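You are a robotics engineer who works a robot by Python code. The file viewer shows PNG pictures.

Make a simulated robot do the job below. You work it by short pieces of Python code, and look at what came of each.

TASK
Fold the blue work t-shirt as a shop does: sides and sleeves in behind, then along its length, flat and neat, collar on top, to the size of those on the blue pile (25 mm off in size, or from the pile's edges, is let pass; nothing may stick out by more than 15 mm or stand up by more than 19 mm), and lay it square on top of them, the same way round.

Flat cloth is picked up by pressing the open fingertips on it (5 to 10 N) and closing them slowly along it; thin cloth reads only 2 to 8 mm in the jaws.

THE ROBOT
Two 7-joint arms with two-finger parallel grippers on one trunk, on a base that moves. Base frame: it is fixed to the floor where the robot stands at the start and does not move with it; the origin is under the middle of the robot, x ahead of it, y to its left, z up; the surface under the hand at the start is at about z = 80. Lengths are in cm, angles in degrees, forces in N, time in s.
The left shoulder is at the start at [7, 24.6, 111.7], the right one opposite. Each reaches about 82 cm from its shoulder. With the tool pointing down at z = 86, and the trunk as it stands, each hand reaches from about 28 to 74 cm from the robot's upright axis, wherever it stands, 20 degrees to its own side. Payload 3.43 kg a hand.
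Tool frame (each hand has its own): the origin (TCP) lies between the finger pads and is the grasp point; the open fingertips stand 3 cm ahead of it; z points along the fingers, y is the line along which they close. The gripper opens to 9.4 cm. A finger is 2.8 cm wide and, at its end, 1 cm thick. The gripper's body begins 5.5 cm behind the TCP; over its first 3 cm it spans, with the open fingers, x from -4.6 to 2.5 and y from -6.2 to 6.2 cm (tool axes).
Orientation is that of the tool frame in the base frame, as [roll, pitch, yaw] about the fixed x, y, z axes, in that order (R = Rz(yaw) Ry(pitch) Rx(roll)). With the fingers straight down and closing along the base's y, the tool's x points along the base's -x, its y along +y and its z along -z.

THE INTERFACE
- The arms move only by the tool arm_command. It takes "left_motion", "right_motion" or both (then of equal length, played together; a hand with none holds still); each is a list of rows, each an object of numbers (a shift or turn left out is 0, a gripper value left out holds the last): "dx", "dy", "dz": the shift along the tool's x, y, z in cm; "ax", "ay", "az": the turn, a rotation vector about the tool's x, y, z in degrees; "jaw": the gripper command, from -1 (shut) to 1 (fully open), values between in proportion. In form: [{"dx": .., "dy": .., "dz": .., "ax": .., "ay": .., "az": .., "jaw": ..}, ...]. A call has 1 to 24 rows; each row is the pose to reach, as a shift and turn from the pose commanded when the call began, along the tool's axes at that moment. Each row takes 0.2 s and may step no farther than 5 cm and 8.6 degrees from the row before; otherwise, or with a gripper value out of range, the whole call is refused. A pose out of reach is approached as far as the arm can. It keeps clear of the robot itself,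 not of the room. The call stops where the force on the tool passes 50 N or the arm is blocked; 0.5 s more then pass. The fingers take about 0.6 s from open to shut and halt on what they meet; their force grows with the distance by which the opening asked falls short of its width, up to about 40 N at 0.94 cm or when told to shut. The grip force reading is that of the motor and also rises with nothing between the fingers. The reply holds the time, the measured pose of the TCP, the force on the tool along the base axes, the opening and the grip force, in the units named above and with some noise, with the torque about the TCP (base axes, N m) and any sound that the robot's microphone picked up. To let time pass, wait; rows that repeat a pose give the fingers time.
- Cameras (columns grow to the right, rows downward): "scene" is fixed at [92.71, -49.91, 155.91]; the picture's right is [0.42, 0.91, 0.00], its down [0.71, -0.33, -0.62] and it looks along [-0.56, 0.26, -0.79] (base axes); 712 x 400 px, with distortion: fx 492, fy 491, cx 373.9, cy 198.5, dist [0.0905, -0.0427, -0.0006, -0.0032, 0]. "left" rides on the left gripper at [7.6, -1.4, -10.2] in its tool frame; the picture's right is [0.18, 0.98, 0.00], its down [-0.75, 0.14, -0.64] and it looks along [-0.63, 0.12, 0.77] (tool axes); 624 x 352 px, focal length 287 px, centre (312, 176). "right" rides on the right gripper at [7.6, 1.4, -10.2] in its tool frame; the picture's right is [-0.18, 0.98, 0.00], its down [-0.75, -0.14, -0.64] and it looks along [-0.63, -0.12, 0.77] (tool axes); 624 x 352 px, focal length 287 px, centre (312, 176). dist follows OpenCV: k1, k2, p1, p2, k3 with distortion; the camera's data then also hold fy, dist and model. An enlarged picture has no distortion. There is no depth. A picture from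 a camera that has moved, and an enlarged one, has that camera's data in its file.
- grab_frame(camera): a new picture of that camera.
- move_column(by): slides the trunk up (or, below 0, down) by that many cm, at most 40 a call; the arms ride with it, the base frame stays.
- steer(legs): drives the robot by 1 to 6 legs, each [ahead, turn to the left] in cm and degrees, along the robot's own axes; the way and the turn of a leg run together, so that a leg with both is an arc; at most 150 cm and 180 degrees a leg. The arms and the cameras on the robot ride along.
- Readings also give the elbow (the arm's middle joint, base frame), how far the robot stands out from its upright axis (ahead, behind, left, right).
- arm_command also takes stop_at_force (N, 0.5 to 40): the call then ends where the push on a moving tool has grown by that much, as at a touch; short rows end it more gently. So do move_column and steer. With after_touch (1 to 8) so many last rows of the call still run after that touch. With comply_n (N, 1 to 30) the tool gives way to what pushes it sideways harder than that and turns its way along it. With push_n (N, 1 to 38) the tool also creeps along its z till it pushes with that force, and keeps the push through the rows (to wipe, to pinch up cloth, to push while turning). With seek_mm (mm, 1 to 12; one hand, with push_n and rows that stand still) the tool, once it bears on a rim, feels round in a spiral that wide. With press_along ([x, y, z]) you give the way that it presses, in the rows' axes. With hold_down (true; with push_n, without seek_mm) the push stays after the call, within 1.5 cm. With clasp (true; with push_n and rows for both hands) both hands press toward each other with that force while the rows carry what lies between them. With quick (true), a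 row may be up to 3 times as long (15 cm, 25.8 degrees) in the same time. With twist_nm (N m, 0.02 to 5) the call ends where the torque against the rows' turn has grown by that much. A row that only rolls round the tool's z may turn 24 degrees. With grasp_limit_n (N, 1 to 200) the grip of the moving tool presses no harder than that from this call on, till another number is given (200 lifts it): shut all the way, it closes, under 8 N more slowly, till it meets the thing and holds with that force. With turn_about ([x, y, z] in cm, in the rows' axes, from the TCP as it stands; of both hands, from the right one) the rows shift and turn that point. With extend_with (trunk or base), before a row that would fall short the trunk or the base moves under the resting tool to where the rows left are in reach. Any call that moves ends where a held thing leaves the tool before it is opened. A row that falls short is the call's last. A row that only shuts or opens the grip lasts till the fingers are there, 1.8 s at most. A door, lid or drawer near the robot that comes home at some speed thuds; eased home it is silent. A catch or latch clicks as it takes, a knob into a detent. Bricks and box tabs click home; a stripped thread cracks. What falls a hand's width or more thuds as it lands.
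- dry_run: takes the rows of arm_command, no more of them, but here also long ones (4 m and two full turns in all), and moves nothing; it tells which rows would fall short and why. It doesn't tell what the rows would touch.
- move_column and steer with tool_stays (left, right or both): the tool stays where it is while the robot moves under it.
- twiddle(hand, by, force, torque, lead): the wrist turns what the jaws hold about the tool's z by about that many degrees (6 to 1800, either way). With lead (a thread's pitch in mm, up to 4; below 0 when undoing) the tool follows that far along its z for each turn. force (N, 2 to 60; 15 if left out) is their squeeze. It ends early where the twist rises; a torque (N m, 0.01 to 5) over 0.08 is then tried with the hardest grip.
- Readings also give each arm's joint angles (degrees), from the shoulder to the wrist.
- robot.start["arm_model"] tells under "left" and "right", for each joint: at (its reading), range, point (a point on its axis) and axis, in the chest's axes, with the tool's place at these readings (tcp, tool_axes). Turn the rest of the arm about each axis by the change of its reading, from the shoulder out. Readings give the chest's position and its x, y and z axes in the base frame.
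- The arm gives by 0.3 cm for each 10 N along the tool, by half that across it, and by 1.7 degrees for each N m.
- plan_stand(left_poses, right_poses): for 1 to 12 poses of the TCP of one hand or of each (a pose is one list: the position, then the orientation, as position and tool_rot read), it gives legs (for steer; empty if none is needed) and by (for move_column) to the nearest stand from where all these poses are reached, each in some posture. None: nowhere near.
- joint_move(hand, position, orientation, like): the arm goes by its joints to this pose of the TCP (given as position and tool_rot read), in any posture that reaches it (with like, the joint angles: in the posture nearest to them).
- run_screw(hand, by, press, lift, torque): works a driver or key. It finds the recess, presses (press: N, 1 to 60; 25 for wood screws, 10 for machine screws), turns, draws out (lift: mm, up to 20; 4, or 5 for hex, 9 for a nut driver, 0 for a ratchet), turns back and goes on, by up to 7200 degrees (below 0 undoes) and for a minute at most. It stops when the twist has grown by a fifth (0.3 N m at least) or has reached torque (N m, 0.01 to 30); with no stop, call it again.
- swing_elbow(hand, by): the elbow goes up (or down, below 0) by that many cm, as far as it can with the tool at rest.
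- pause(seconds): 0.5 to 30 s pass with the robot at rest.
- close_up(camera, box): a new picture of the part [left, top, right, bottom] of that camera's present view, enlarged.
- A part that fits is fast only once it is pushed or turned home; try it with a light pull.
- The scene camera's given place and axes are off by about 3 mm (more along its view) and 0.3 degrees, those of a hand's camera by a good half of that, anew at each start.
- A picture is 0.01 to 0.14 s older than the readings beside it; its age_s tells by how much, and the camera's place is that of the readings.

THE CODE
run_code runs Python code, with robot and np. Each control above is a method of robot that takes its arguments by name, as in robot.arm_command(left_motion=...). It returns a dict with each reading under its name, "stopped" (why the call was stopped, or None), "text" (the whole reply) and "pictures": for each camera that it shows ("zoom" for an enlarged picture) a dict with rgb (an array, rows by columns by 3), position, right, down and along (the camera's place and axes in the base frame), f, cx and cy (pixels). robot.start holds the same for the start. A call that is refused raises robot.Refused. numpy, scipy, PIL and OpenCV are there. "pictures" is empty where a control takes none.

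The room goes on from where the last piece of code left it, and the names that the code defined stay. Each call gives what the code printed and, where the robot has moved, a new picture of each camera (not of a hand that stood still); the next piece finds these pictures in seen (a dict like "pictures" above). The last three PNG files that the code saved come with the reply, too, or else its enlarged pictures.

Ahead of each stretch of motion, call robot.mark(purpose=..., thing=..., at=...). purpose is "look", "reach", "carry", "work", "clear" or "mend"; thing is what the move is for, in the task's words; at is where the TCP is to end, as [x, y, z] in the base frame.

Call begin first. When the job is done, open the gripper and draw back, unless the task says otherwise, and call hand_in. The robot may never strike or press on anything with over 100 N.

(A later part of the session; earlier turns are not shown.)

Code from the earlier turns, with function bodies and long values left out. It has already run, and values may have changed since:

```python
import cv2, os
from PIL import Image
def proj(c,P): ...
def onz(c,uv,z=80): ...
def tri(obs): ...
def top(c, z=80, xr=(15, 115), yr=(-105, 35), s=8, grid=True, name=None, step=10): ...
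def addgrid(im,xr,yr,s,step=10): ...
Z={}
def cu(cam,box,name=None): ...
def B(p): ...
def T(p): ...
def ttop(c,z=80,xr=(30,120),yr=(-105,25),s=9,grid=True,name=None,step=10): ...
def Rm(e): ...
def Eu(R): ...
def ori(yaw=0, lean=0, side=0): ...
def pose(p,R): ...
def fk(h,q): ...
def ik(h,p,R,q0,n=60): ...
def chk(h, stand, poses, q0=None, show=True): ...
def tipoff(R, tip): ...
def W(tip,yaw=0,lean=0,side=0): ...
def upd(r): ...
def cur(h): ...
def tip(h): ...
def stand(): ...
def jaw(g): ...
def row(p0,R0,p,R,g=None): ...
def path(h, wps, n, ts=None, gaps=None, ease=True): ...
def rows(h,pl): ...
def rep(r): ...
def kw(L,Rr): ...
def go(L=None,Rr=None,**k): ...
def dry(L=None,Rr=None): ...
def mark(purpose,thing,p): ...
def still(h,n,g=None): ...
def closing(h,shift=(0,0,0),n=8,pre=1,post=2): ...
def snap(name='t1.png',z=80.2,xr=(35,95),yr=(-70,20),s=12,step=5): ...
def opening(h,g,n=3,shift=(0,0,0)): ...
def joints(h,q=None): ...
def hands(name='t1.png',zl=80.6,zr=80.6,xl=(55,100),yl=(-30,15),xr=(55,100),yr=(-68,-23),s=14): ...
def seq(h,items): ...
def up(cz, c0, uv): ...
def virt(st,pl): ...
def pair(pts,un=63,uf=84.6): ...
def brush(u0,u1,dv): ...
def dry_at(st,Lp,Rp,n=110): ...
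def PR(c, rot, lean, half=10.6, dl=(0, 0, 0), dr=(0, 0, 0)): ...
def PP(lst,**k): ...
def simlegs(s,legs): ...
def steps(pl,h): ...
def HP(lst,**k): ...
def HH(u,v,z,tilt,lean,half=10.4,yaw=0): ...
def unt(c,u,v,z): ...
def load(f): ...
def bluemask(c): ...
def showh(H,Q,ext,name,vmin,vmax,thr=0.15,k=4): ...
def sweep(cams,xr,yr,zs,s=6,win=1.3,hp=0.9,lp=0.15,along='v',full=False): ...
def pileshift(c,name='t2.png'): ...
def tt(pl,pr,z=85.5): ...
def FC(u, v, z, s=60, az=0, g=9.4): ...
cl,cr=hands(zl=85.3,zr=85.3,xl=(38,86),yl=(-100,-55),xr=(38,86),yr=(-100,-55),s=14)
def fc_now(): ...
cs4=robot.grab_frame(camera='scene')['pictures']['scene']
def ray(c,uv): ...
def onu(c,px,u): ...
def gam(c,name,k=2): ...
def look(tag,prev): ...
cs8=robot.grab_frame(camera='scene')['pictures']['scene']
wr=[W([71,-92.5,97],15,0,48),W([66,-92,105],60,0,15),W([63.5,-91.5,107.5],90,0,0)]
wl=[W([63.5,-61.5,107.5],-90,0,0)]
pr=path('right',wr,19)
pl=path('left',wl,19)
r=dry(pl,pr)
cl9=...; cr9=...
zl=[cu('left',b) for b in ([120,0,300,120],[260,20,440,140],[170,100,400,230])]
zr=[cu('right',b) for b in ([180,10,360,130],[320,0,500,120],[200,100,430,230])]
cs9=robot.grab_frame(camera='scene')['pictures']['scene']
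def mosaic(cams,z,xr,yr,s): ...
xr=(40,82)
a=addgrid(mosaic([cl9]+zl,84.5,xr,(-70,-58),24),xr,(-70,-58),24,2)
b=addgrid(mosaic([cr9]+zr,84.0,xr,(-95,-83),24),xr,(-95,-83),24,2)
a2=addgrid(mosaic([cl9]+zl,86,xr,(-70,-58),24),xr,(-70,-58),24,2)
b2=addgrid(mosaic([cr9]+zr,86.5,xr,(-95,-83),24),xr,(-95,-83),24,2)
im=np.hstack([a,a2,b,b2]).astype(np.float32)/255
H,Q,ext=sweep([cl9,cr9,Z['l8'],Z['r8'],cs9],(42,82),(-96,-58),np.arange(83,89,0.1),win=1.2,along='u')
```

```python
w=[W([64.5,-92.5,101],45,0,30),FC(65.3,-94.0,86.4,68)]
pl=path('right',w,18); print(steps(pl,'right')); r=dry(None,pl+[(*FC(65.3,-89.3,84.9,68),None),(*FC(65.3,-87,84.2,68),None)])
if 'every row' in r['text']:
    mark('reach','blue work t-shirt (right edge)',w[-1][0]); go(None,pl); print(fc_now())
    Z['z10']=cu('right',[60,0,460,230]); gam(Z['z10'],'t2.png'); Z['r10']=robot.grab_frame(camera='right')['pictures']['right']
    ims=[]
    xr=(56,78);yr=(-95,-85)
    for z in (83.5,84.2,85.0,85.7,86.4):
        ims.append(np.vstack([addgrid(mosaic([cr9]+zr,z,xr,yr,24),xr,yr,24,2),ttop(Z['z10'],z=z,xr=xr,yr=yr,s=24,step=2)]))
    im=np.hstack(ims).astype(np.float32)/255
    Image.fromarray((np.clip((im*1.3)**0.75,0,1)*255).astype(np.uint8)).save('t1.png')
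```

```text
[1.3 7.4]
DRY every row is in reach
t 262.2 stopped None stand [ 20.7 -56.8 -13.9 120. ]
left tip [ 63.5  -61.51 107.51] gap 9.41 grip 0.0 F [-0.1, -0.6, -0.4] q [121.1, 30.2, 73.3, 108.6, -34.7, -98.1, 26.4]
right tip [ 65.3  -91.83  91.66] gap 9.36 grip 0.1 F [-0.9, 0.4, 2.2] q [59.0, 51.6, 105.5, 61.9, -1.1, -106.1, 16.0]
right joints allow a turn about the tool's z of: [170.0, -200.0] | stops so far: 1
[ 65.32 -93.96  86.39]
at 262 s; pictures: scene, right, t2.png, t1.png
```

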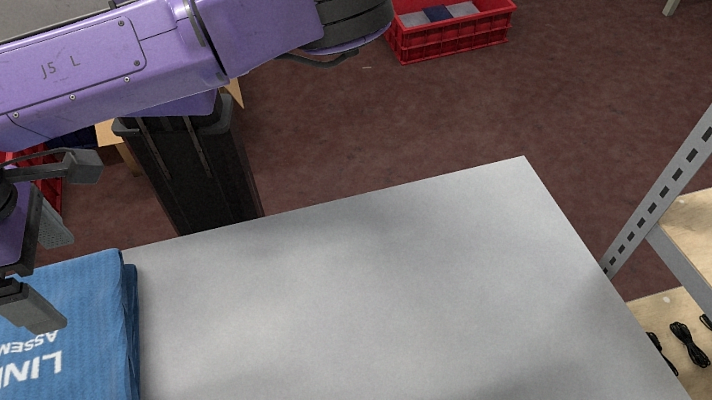

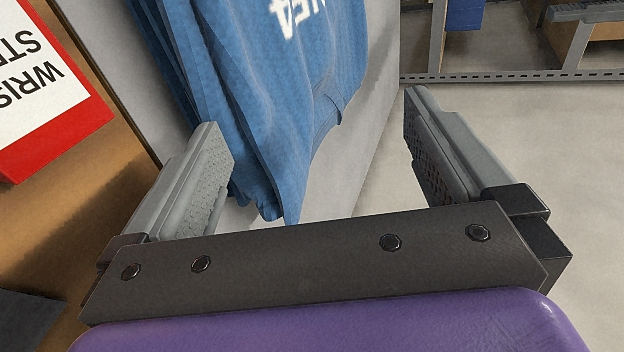

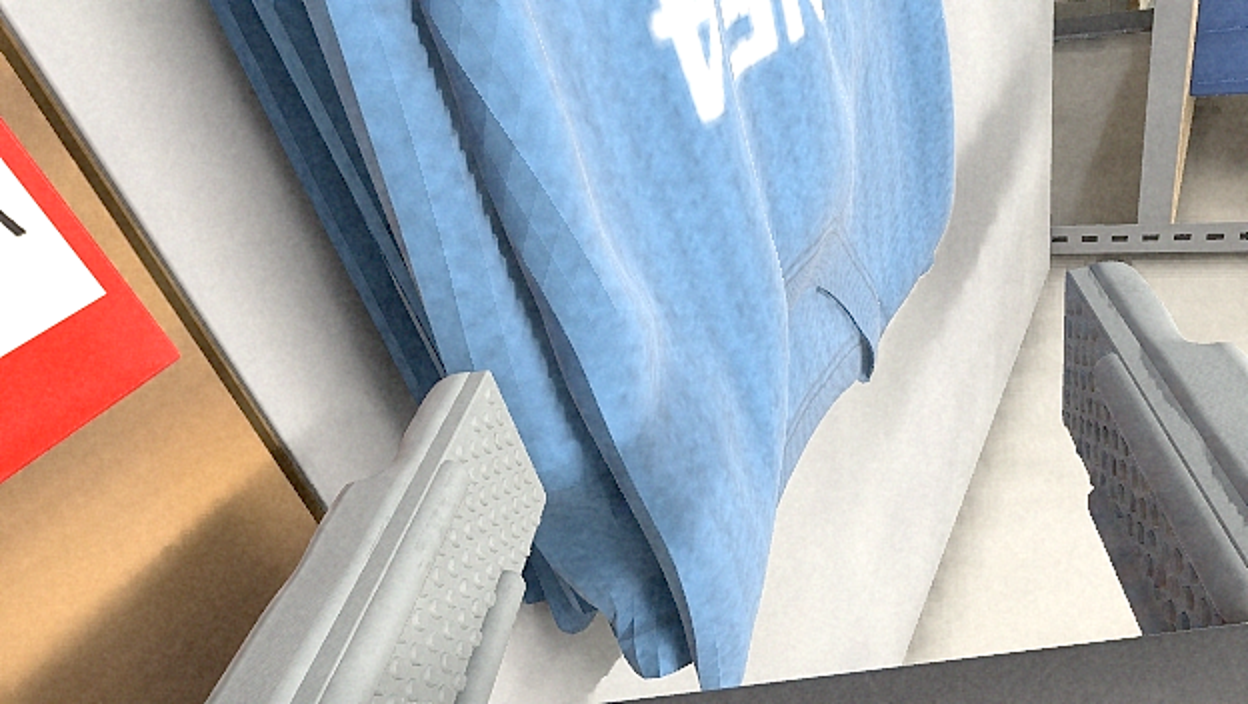

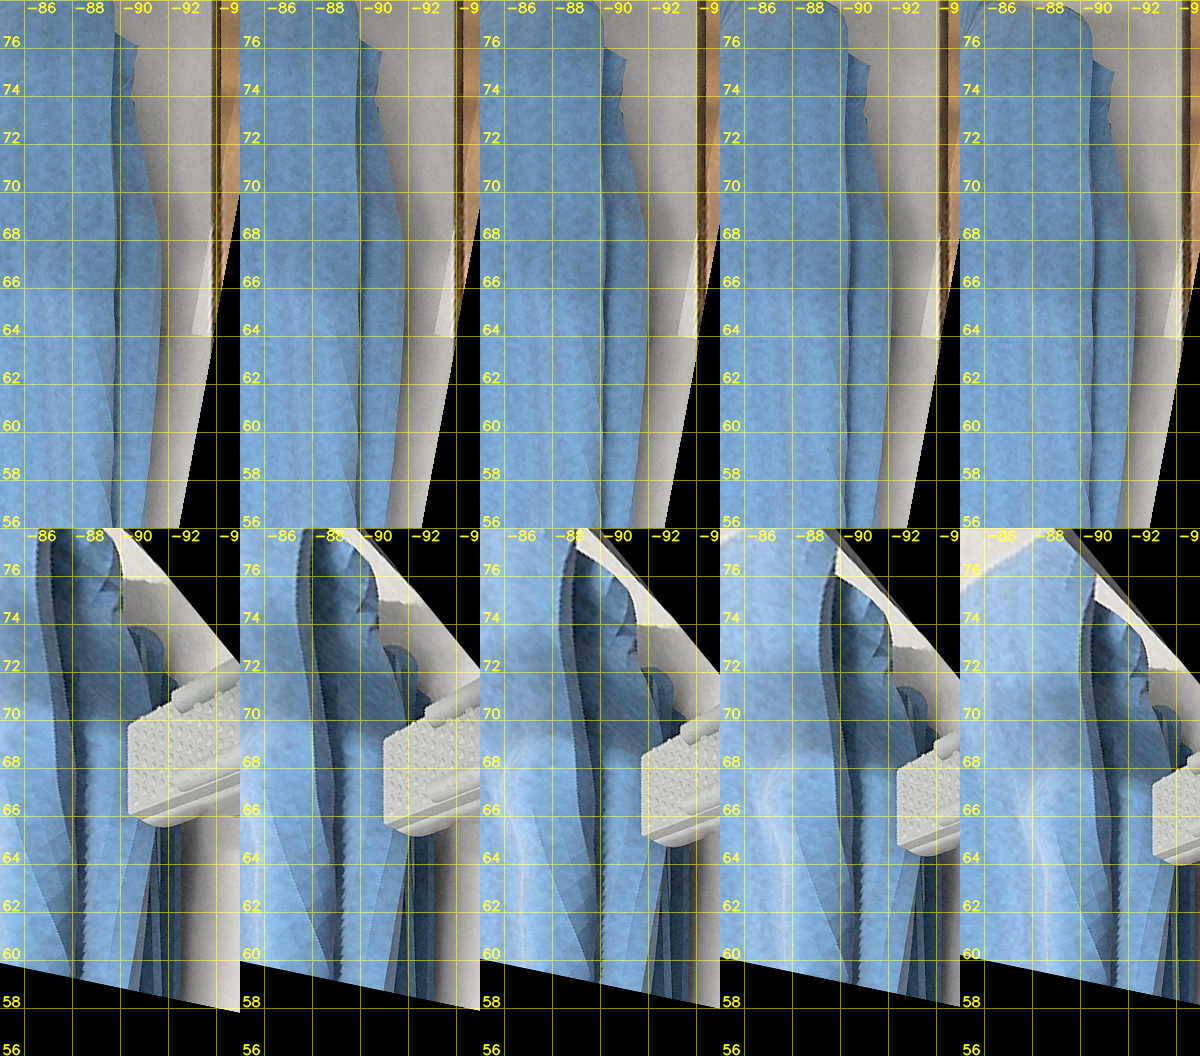

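```python
w=[FC(66,-91.3,85.5,68),FC(66,-91.05,84.45,68),FC(66,-90.1,84.38,68),FC(66,-89.5,84.25,68),FC(66,-88.5,84.22,68)]
pl=path('right',w,16,ts=[4,7.5,10.5,13,16],ease=False); print(steps(pl,'right'))
mark('work','blue work t-shirt (roll the right edge in)',w[-1][0]); go(None,pl,stop_at_force=7)
print(fc_now())
def look2(tag,prev,xr=(56,78),yr=(-95,-84)):
    cl_=robot.grab_frame(camera='left')['pictures']['left']
    cr_=robot.grab_frame(camera='right')['pictures']['right']
    cz_=cu('right',[20,0,420,240]); gam(cz_,'t1.png')
    ims=[]
    for z in (83.3,84.2,85.5,86.5,87.5):
        ims.append(np.vstack([ttop(c,z=z,xr=xr,yr=yr,s=18,step=2) for c in (prev,cz_,cl_)]))
    im=np.hstack(ims).astype(np.float32)/255
    Image.fromarray((np.clip((im*1.3)**0.75,0,1)*255).astype(np.uint8)).save('t3.png')
    Z['l'+tag]=cl_; Z['r'+tag]=cr_; Z['z'+tag]=cz_
look2('11',Z['z10'])
```

```text
[1.  0.1]
t 266.4 stopped None stand [ 20.7 -56.8 -13.9 120. ]
left tip [ 63.44 -61.52 107.53] gap 9.41 grip 0.1 F [0.0, -0.5, -0.3] q [121.1, 30.2, 73.3, 108.6, -34.8, -98.1, 26.4]
right tip [ 65.99 -86.48  89.58] gap 9.33 grip 0.0 F [-1.5, -1.8, 4.8] q [58.0, 49.1, 102.9, 66.8, -5.8, -95.5, 12.8]
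right joints allow a turn about the tool's z of: [180.0, -200.0] | stops so far: 1
[ 65.97 -88.61  84.33]
at 266 s; pictures: scene, right, t1.png, t3.png
```

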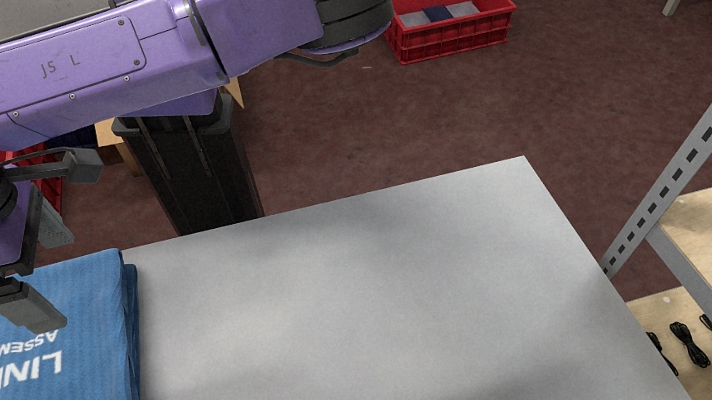

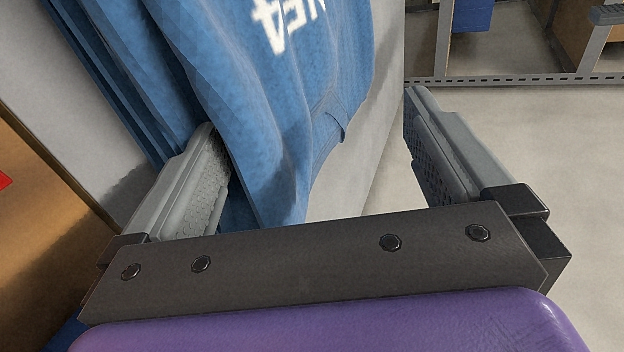

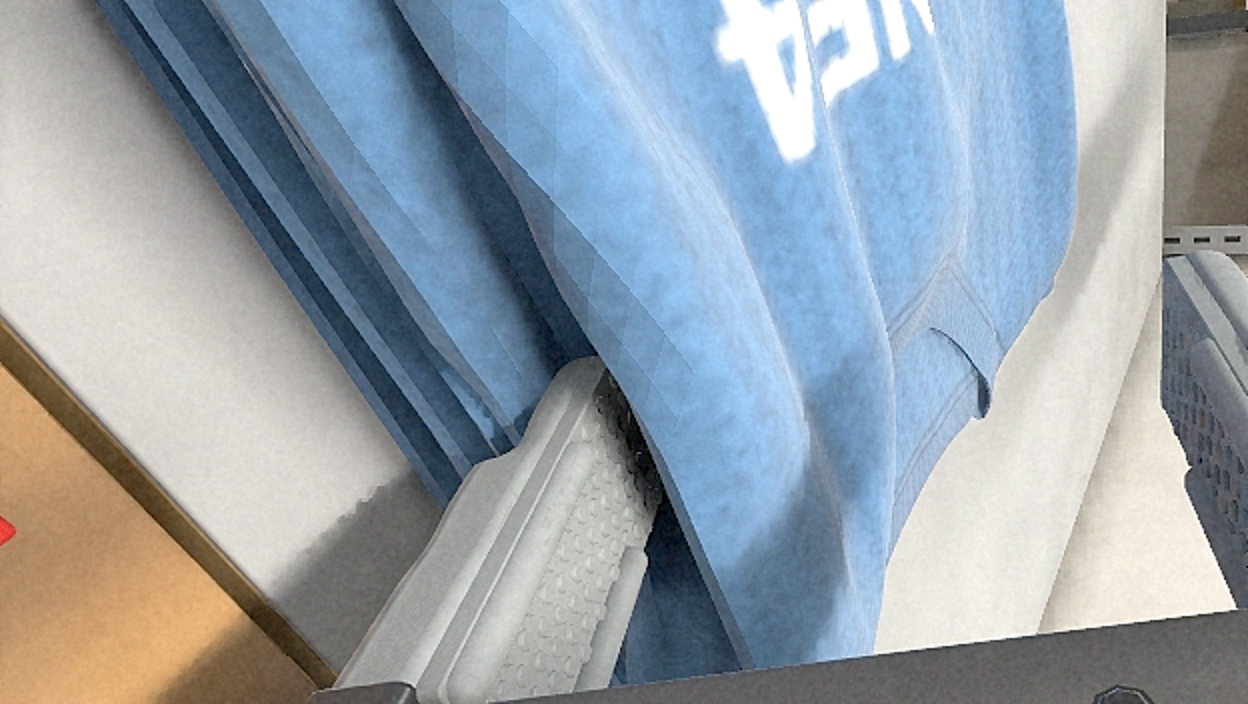

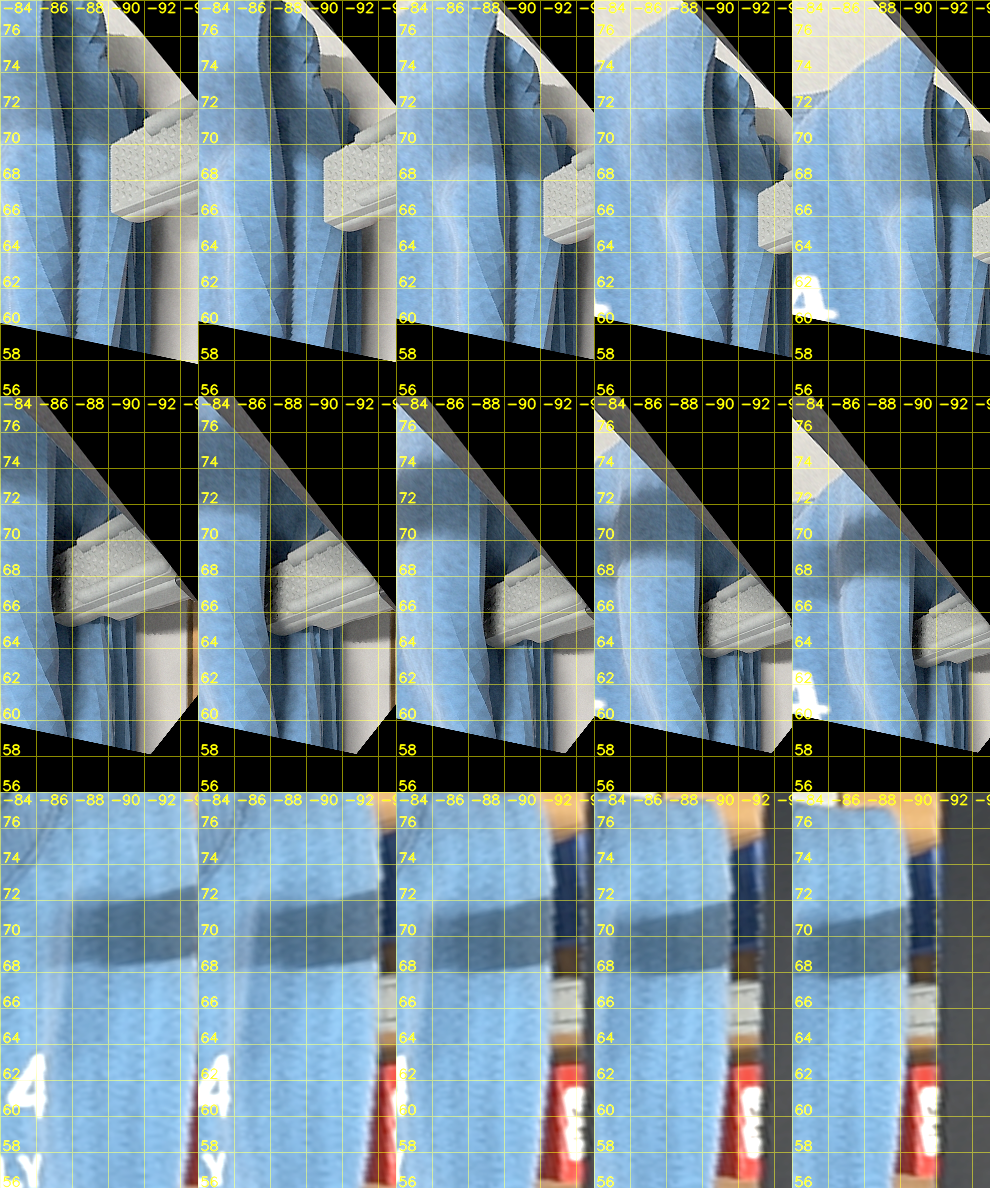

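```python
w=[FC(66,-88.8,85.1,68),FC(66,-91,85.9,68),FC(65.5,-94.0,87.2,68)]
pl=path('right',w,9,ts=[2.5,5.5,9]); print(steps(pl,'right'))
mark('clear','blue work t-shirt',w[-1][0]); go(None,pl)
print(fc_now())
look2('12',Z['z10'])
H,Q,ext=sweep([Z['l12'],Z['z12']],(56,82),(-96,-68),np.arange(84,89,0.1),win=1.0,along='u'); showh(H,Q,ext,'t2.png',84,89,0.1)
```

```text
[1.1 0.1]
t 268.6 stopped None stand [ 20.7 -56.8 -13.9 120. ]
left tip [ 63.48 -61.51 107.52] gap 9.41 grip 0.0 F [-0.1, -0.6, -0.2] q [121.1, 30.2, 73.3, 108.5, -34.7, -98.2, 26.4]
right tip [ 65.48 -91.81  92.45] gap 9.36 grip 0.1 F [-1.1, 0.3, 2.2] q [60.4, 52.4, 104.4, 63.0, -0.5, -105.4, 16.6]
right joints allow a turn about the tool's z of: [170.0, -200.0] | stops so far: 1
[ 65.48 -93.94  87.18]
at 269 s; pictures: scene, right, t1.png, t3.png, t2.png
```

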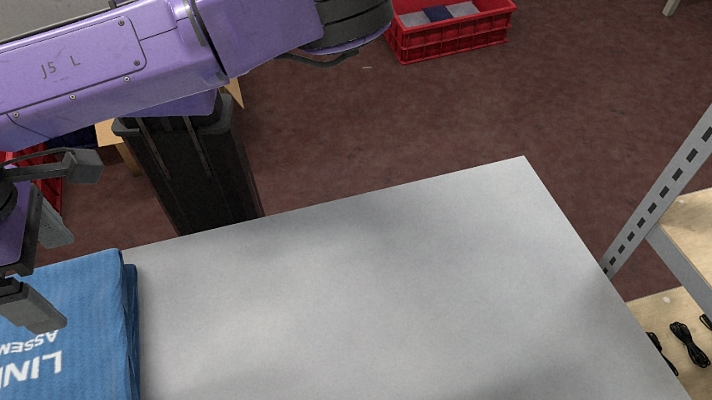

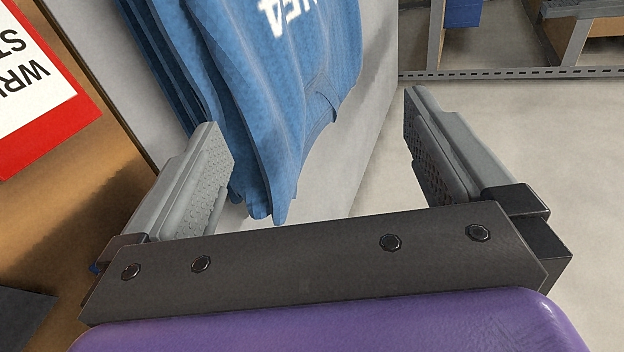

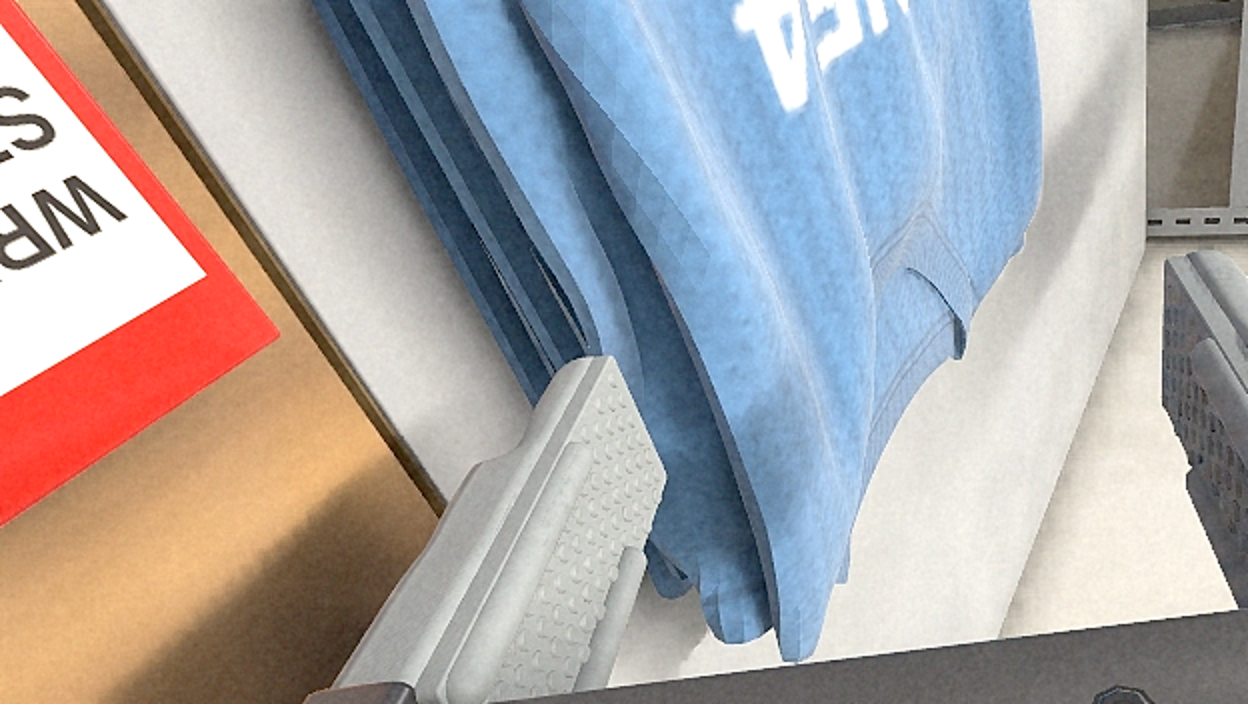

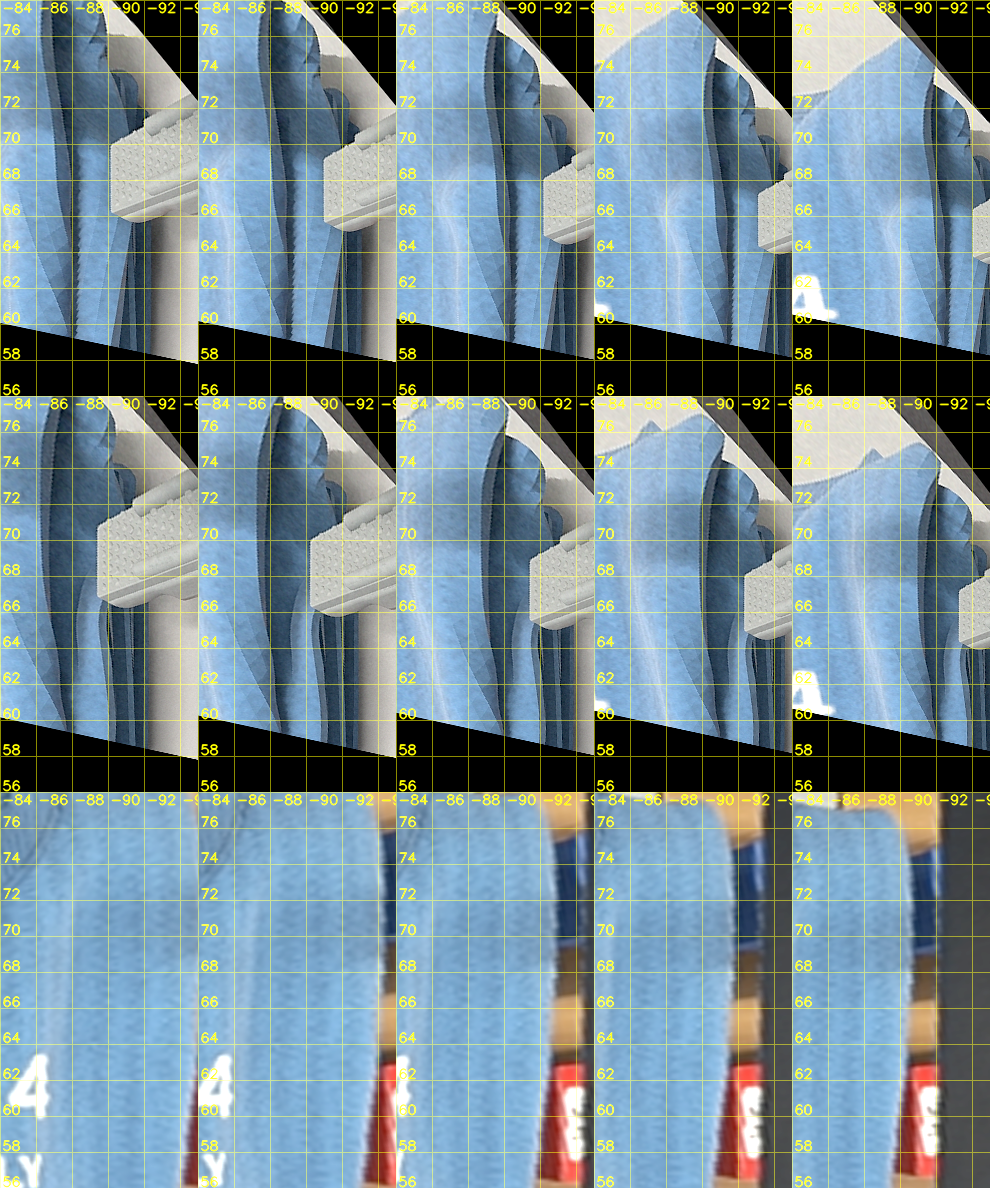

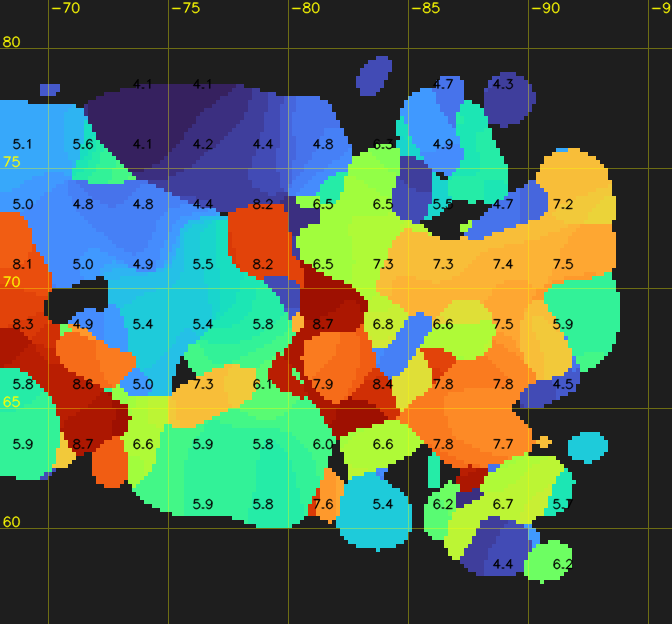

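```python
w=[FC(65.2,-92.2,88.8,66),FC(64.8,-87.6,88.9,64),FC(64.7,-87.2,87.7,64),FC(64.7,-87.2,85.9,64)]
pl=path('right',w,16,ts=[3,8,10.5,16],ease=False); print(steps(pl,'right'))
mark('work','blue work t-shirt (pat flat)',w[-1][0]); go(None,pl,stop_at_force=6)
print(fc_now())
look2('13',Z['z12'])
```

```text
[1.2 0.7]
t 273.7 stopped None stand [ 20.7 -56.8 -13.9 119.9]
left tip [ 63.49 -61.5  107.52] gap 9.41 grip 0.2 F [-0.2, -0.3, -0.4] q [121.1, 30.2, 73.3, 108.5, -34.6, -98.2, 26.4]
right tip [ 64.74 -84.7   91.07] gap 9.36 grip 0.1 F [-0.9, 0.5, 3.1] q [59.4, 54.0, 102.3, 78.3, -12.1, -88.0, 15.5]
right joints allow a turn about the tool's z of: [190.0, -200.0] | stops so far: 1
[ 64.75 -87.18  85.96]
at 274 s; pictures: scene, right, t1.png, t3.png
```

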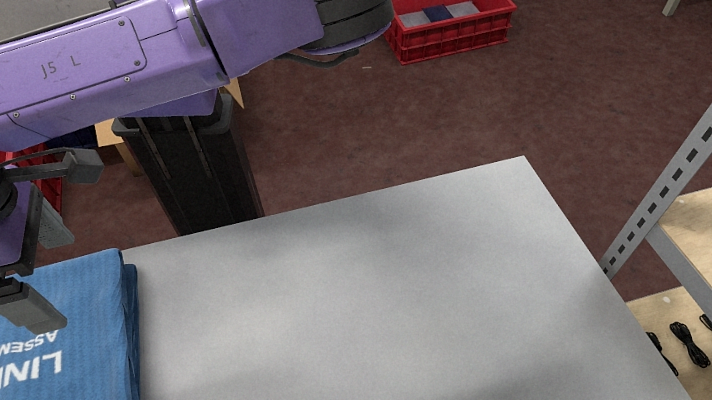

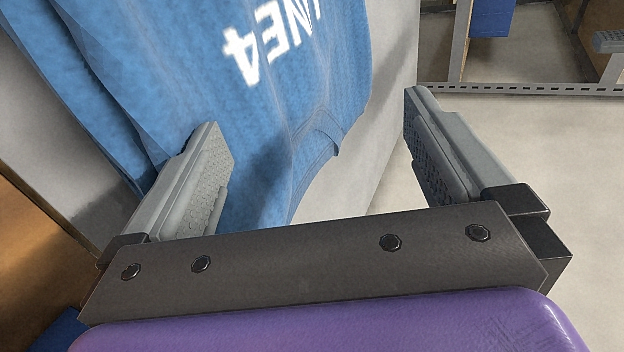

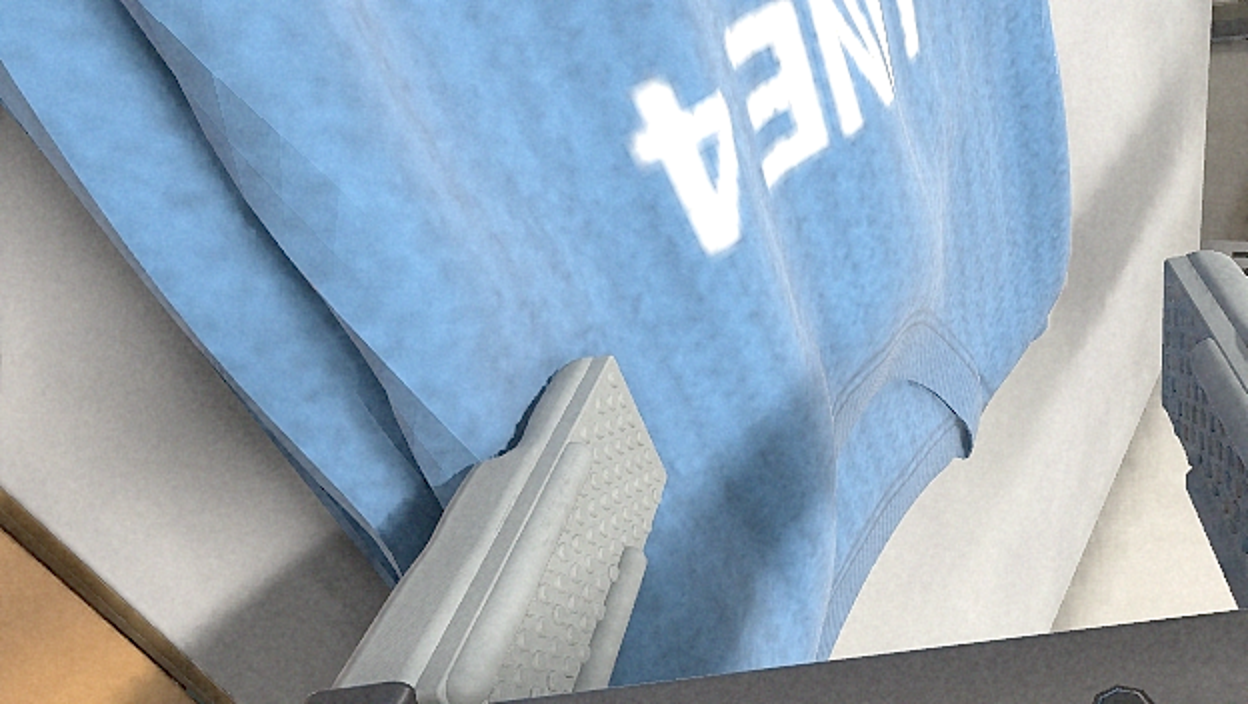

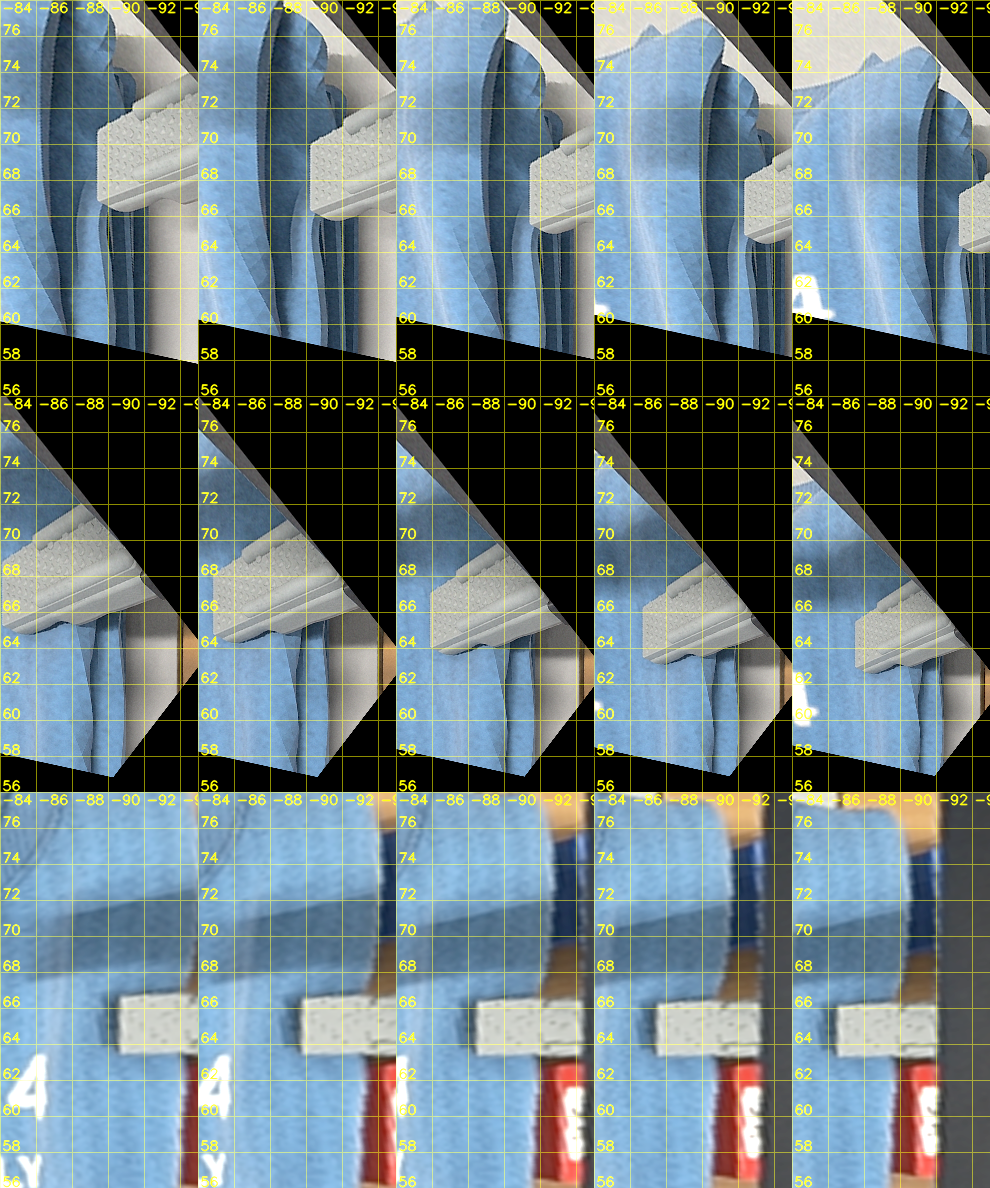

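```python
w=[FC(64.9,-87.4,87.6,64),FC(67,-89.5,89.8,60),FC(70,-92.5,90.5,56)]
pl=path('right',w,10,ts=[3,6.5,10]); print(steps(pl,'right')); r=dry(None,pl)
if 'every row' in r['text']:
    mark('reach','blue work t-shirt (right shoulder corner)',w[-1][0]); go(None,pl)
    print(fc_now())
    look2('14',Z['z12'])
    H,Q,ext=sweep([Z['l14'],Z['z14']],(56,82),(-96,-68),np.arange(84,89,0.1),win=1.0,along='u'); showh(H,Q,ext,'t2.png',84,89,0.1)
```

```text
[1.3 1.4]
DRY every row is in reach
t 277.1 stopped None stand [ 20.7 -56.8 -13.9 120. ]
left tip [ 63.49 -61.5  107.52] gap 9.41 grip 0.1 F [-0.1, -0.7, -0.2] q [121.1, 30.2, 73.3, 108.5, -34.7, -98.2, 26.4]
right tip [ 69.98 -89.36  95.15] gap 9.36 grip 0.1 F [-0.6, -0.3, 1.4] q [70.4, 47.6, 101.0, 64.5, -13.1, -99.8, 24.6]
right joints allow a turn about the tool's z of: [180.0, -210.0] | stops so far: 1
[ 69.99 -92.54  90.44]
at 277 s; pictures: scene, right, t1.png, t3.png, t2.png
```

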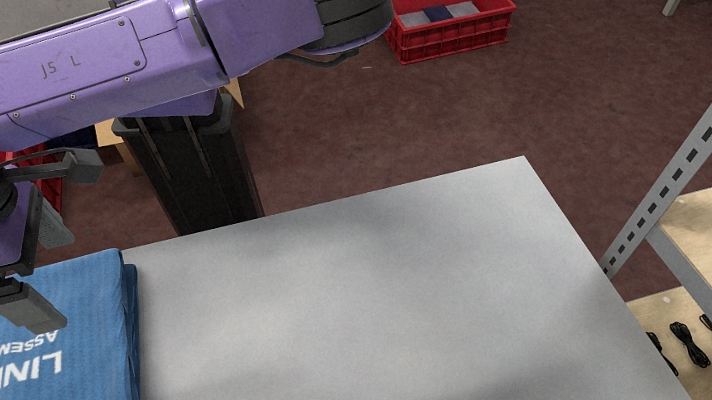

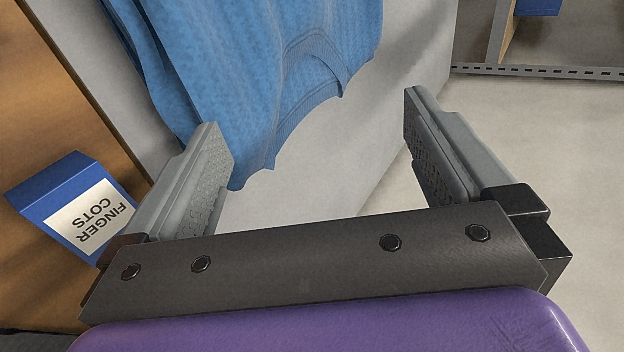

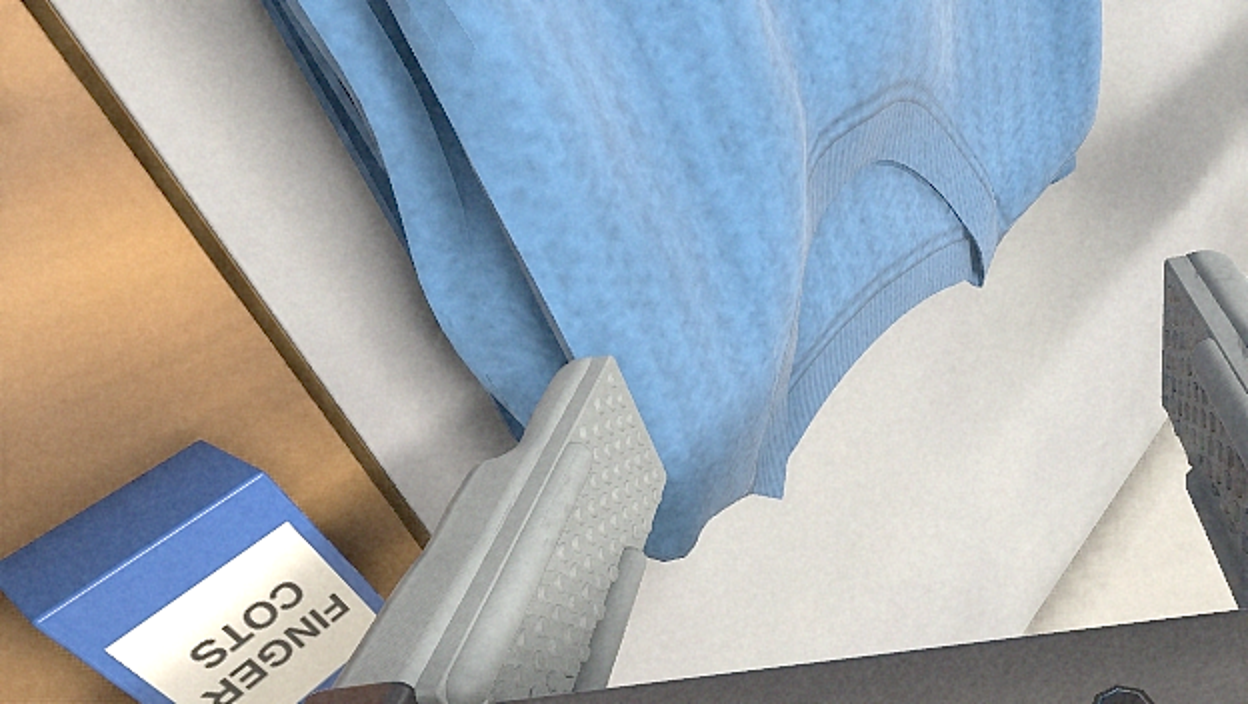

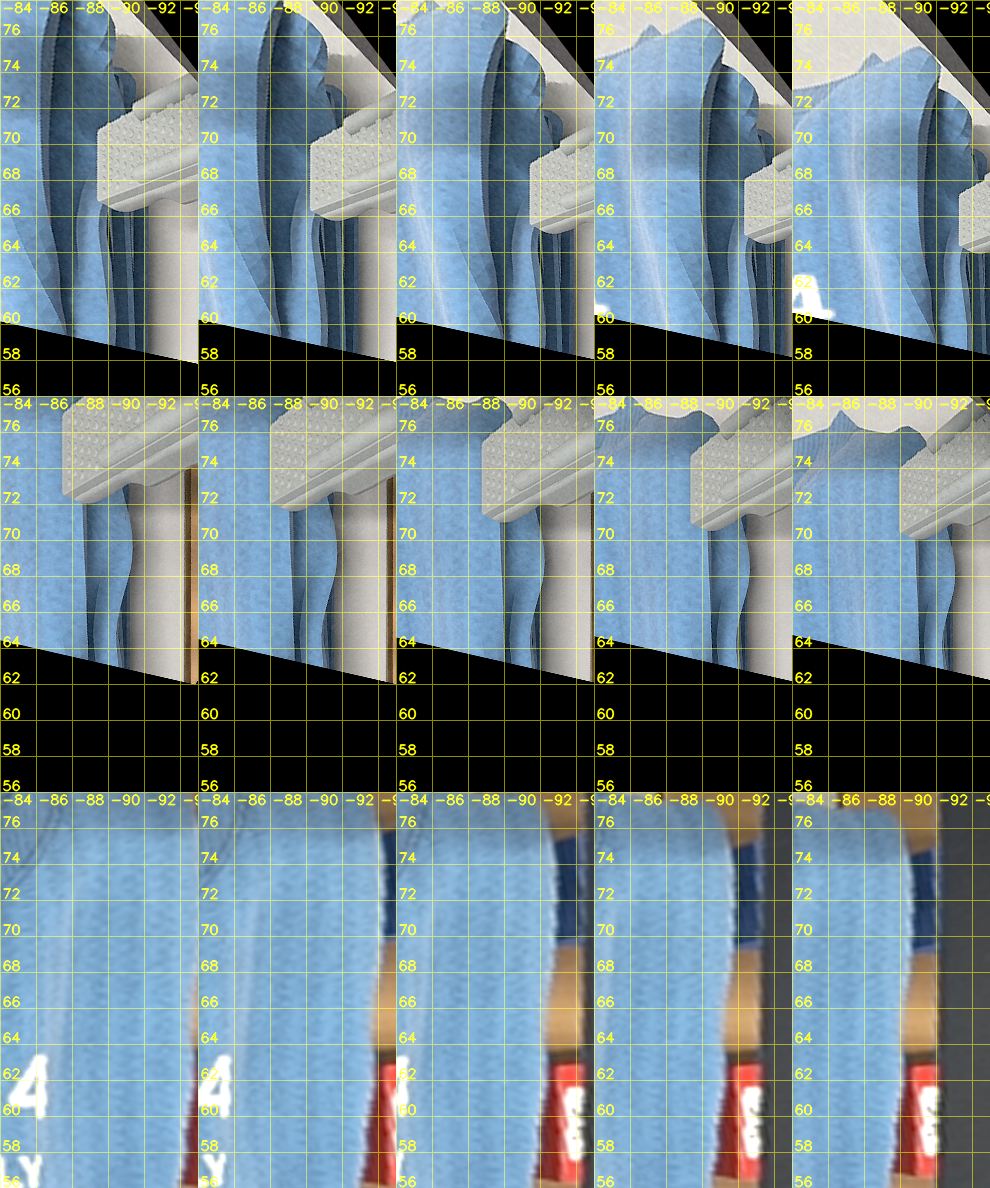

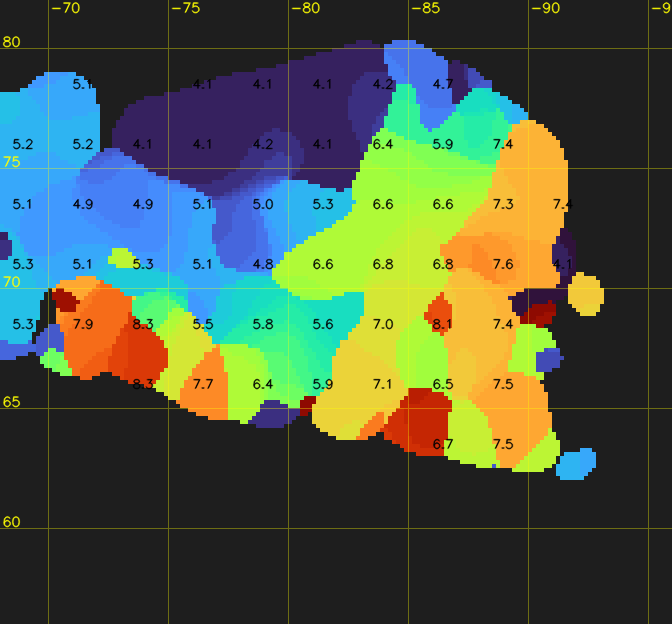

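```python
w=[FC(70,-93.0,86.2,66),FC(70,-91.3,85.4,66),FC(70,-89.5,85.3,66),FC(70,-89.4,84.25,66),FC(70,-87.3,84.22,66)]
pl=path('right',w,22,ts=[6,9,12,16,22],ease=False); print(steps(pl,'right')); r=dry(None,pl)
if 'every row' in r['text']:
    mark('work','blue work t-shirt (roll the right edge in)',w[-1][0]); go(None,pl,stop_at_force=8)
    print(fc_now())
    look2('15',Z['z14'],xr=(58,80))
```

```text
[1.2 1.7]
DRY every row is in reach
t 283.1 stopped None stand [ 20.7 -56.8 -13.9 120. ]
left tip [ 63.46 -61.52 107.53] gap 9.41 grip 0.1 F [0.0, -0.6, -0.1] q [121.1, 30.2, 73.3, 108.6, -34.7, -98.2, 26.4]
right tip [ 70.   -85.1   89.54] gap 9.33 grip 0.0 F [-0.5, -2.3, 5.2] q [61.4, 40.7, 102.3, 57.1, -7.6, -97.1, 14.8]
right joints allow a turn about the tool's z of: [170.0, -200.0] | stops so far: 1
[ 69.99 -87.42  84.36]
at 283 s; pictures: scene, right, t1.png, t3.png
```

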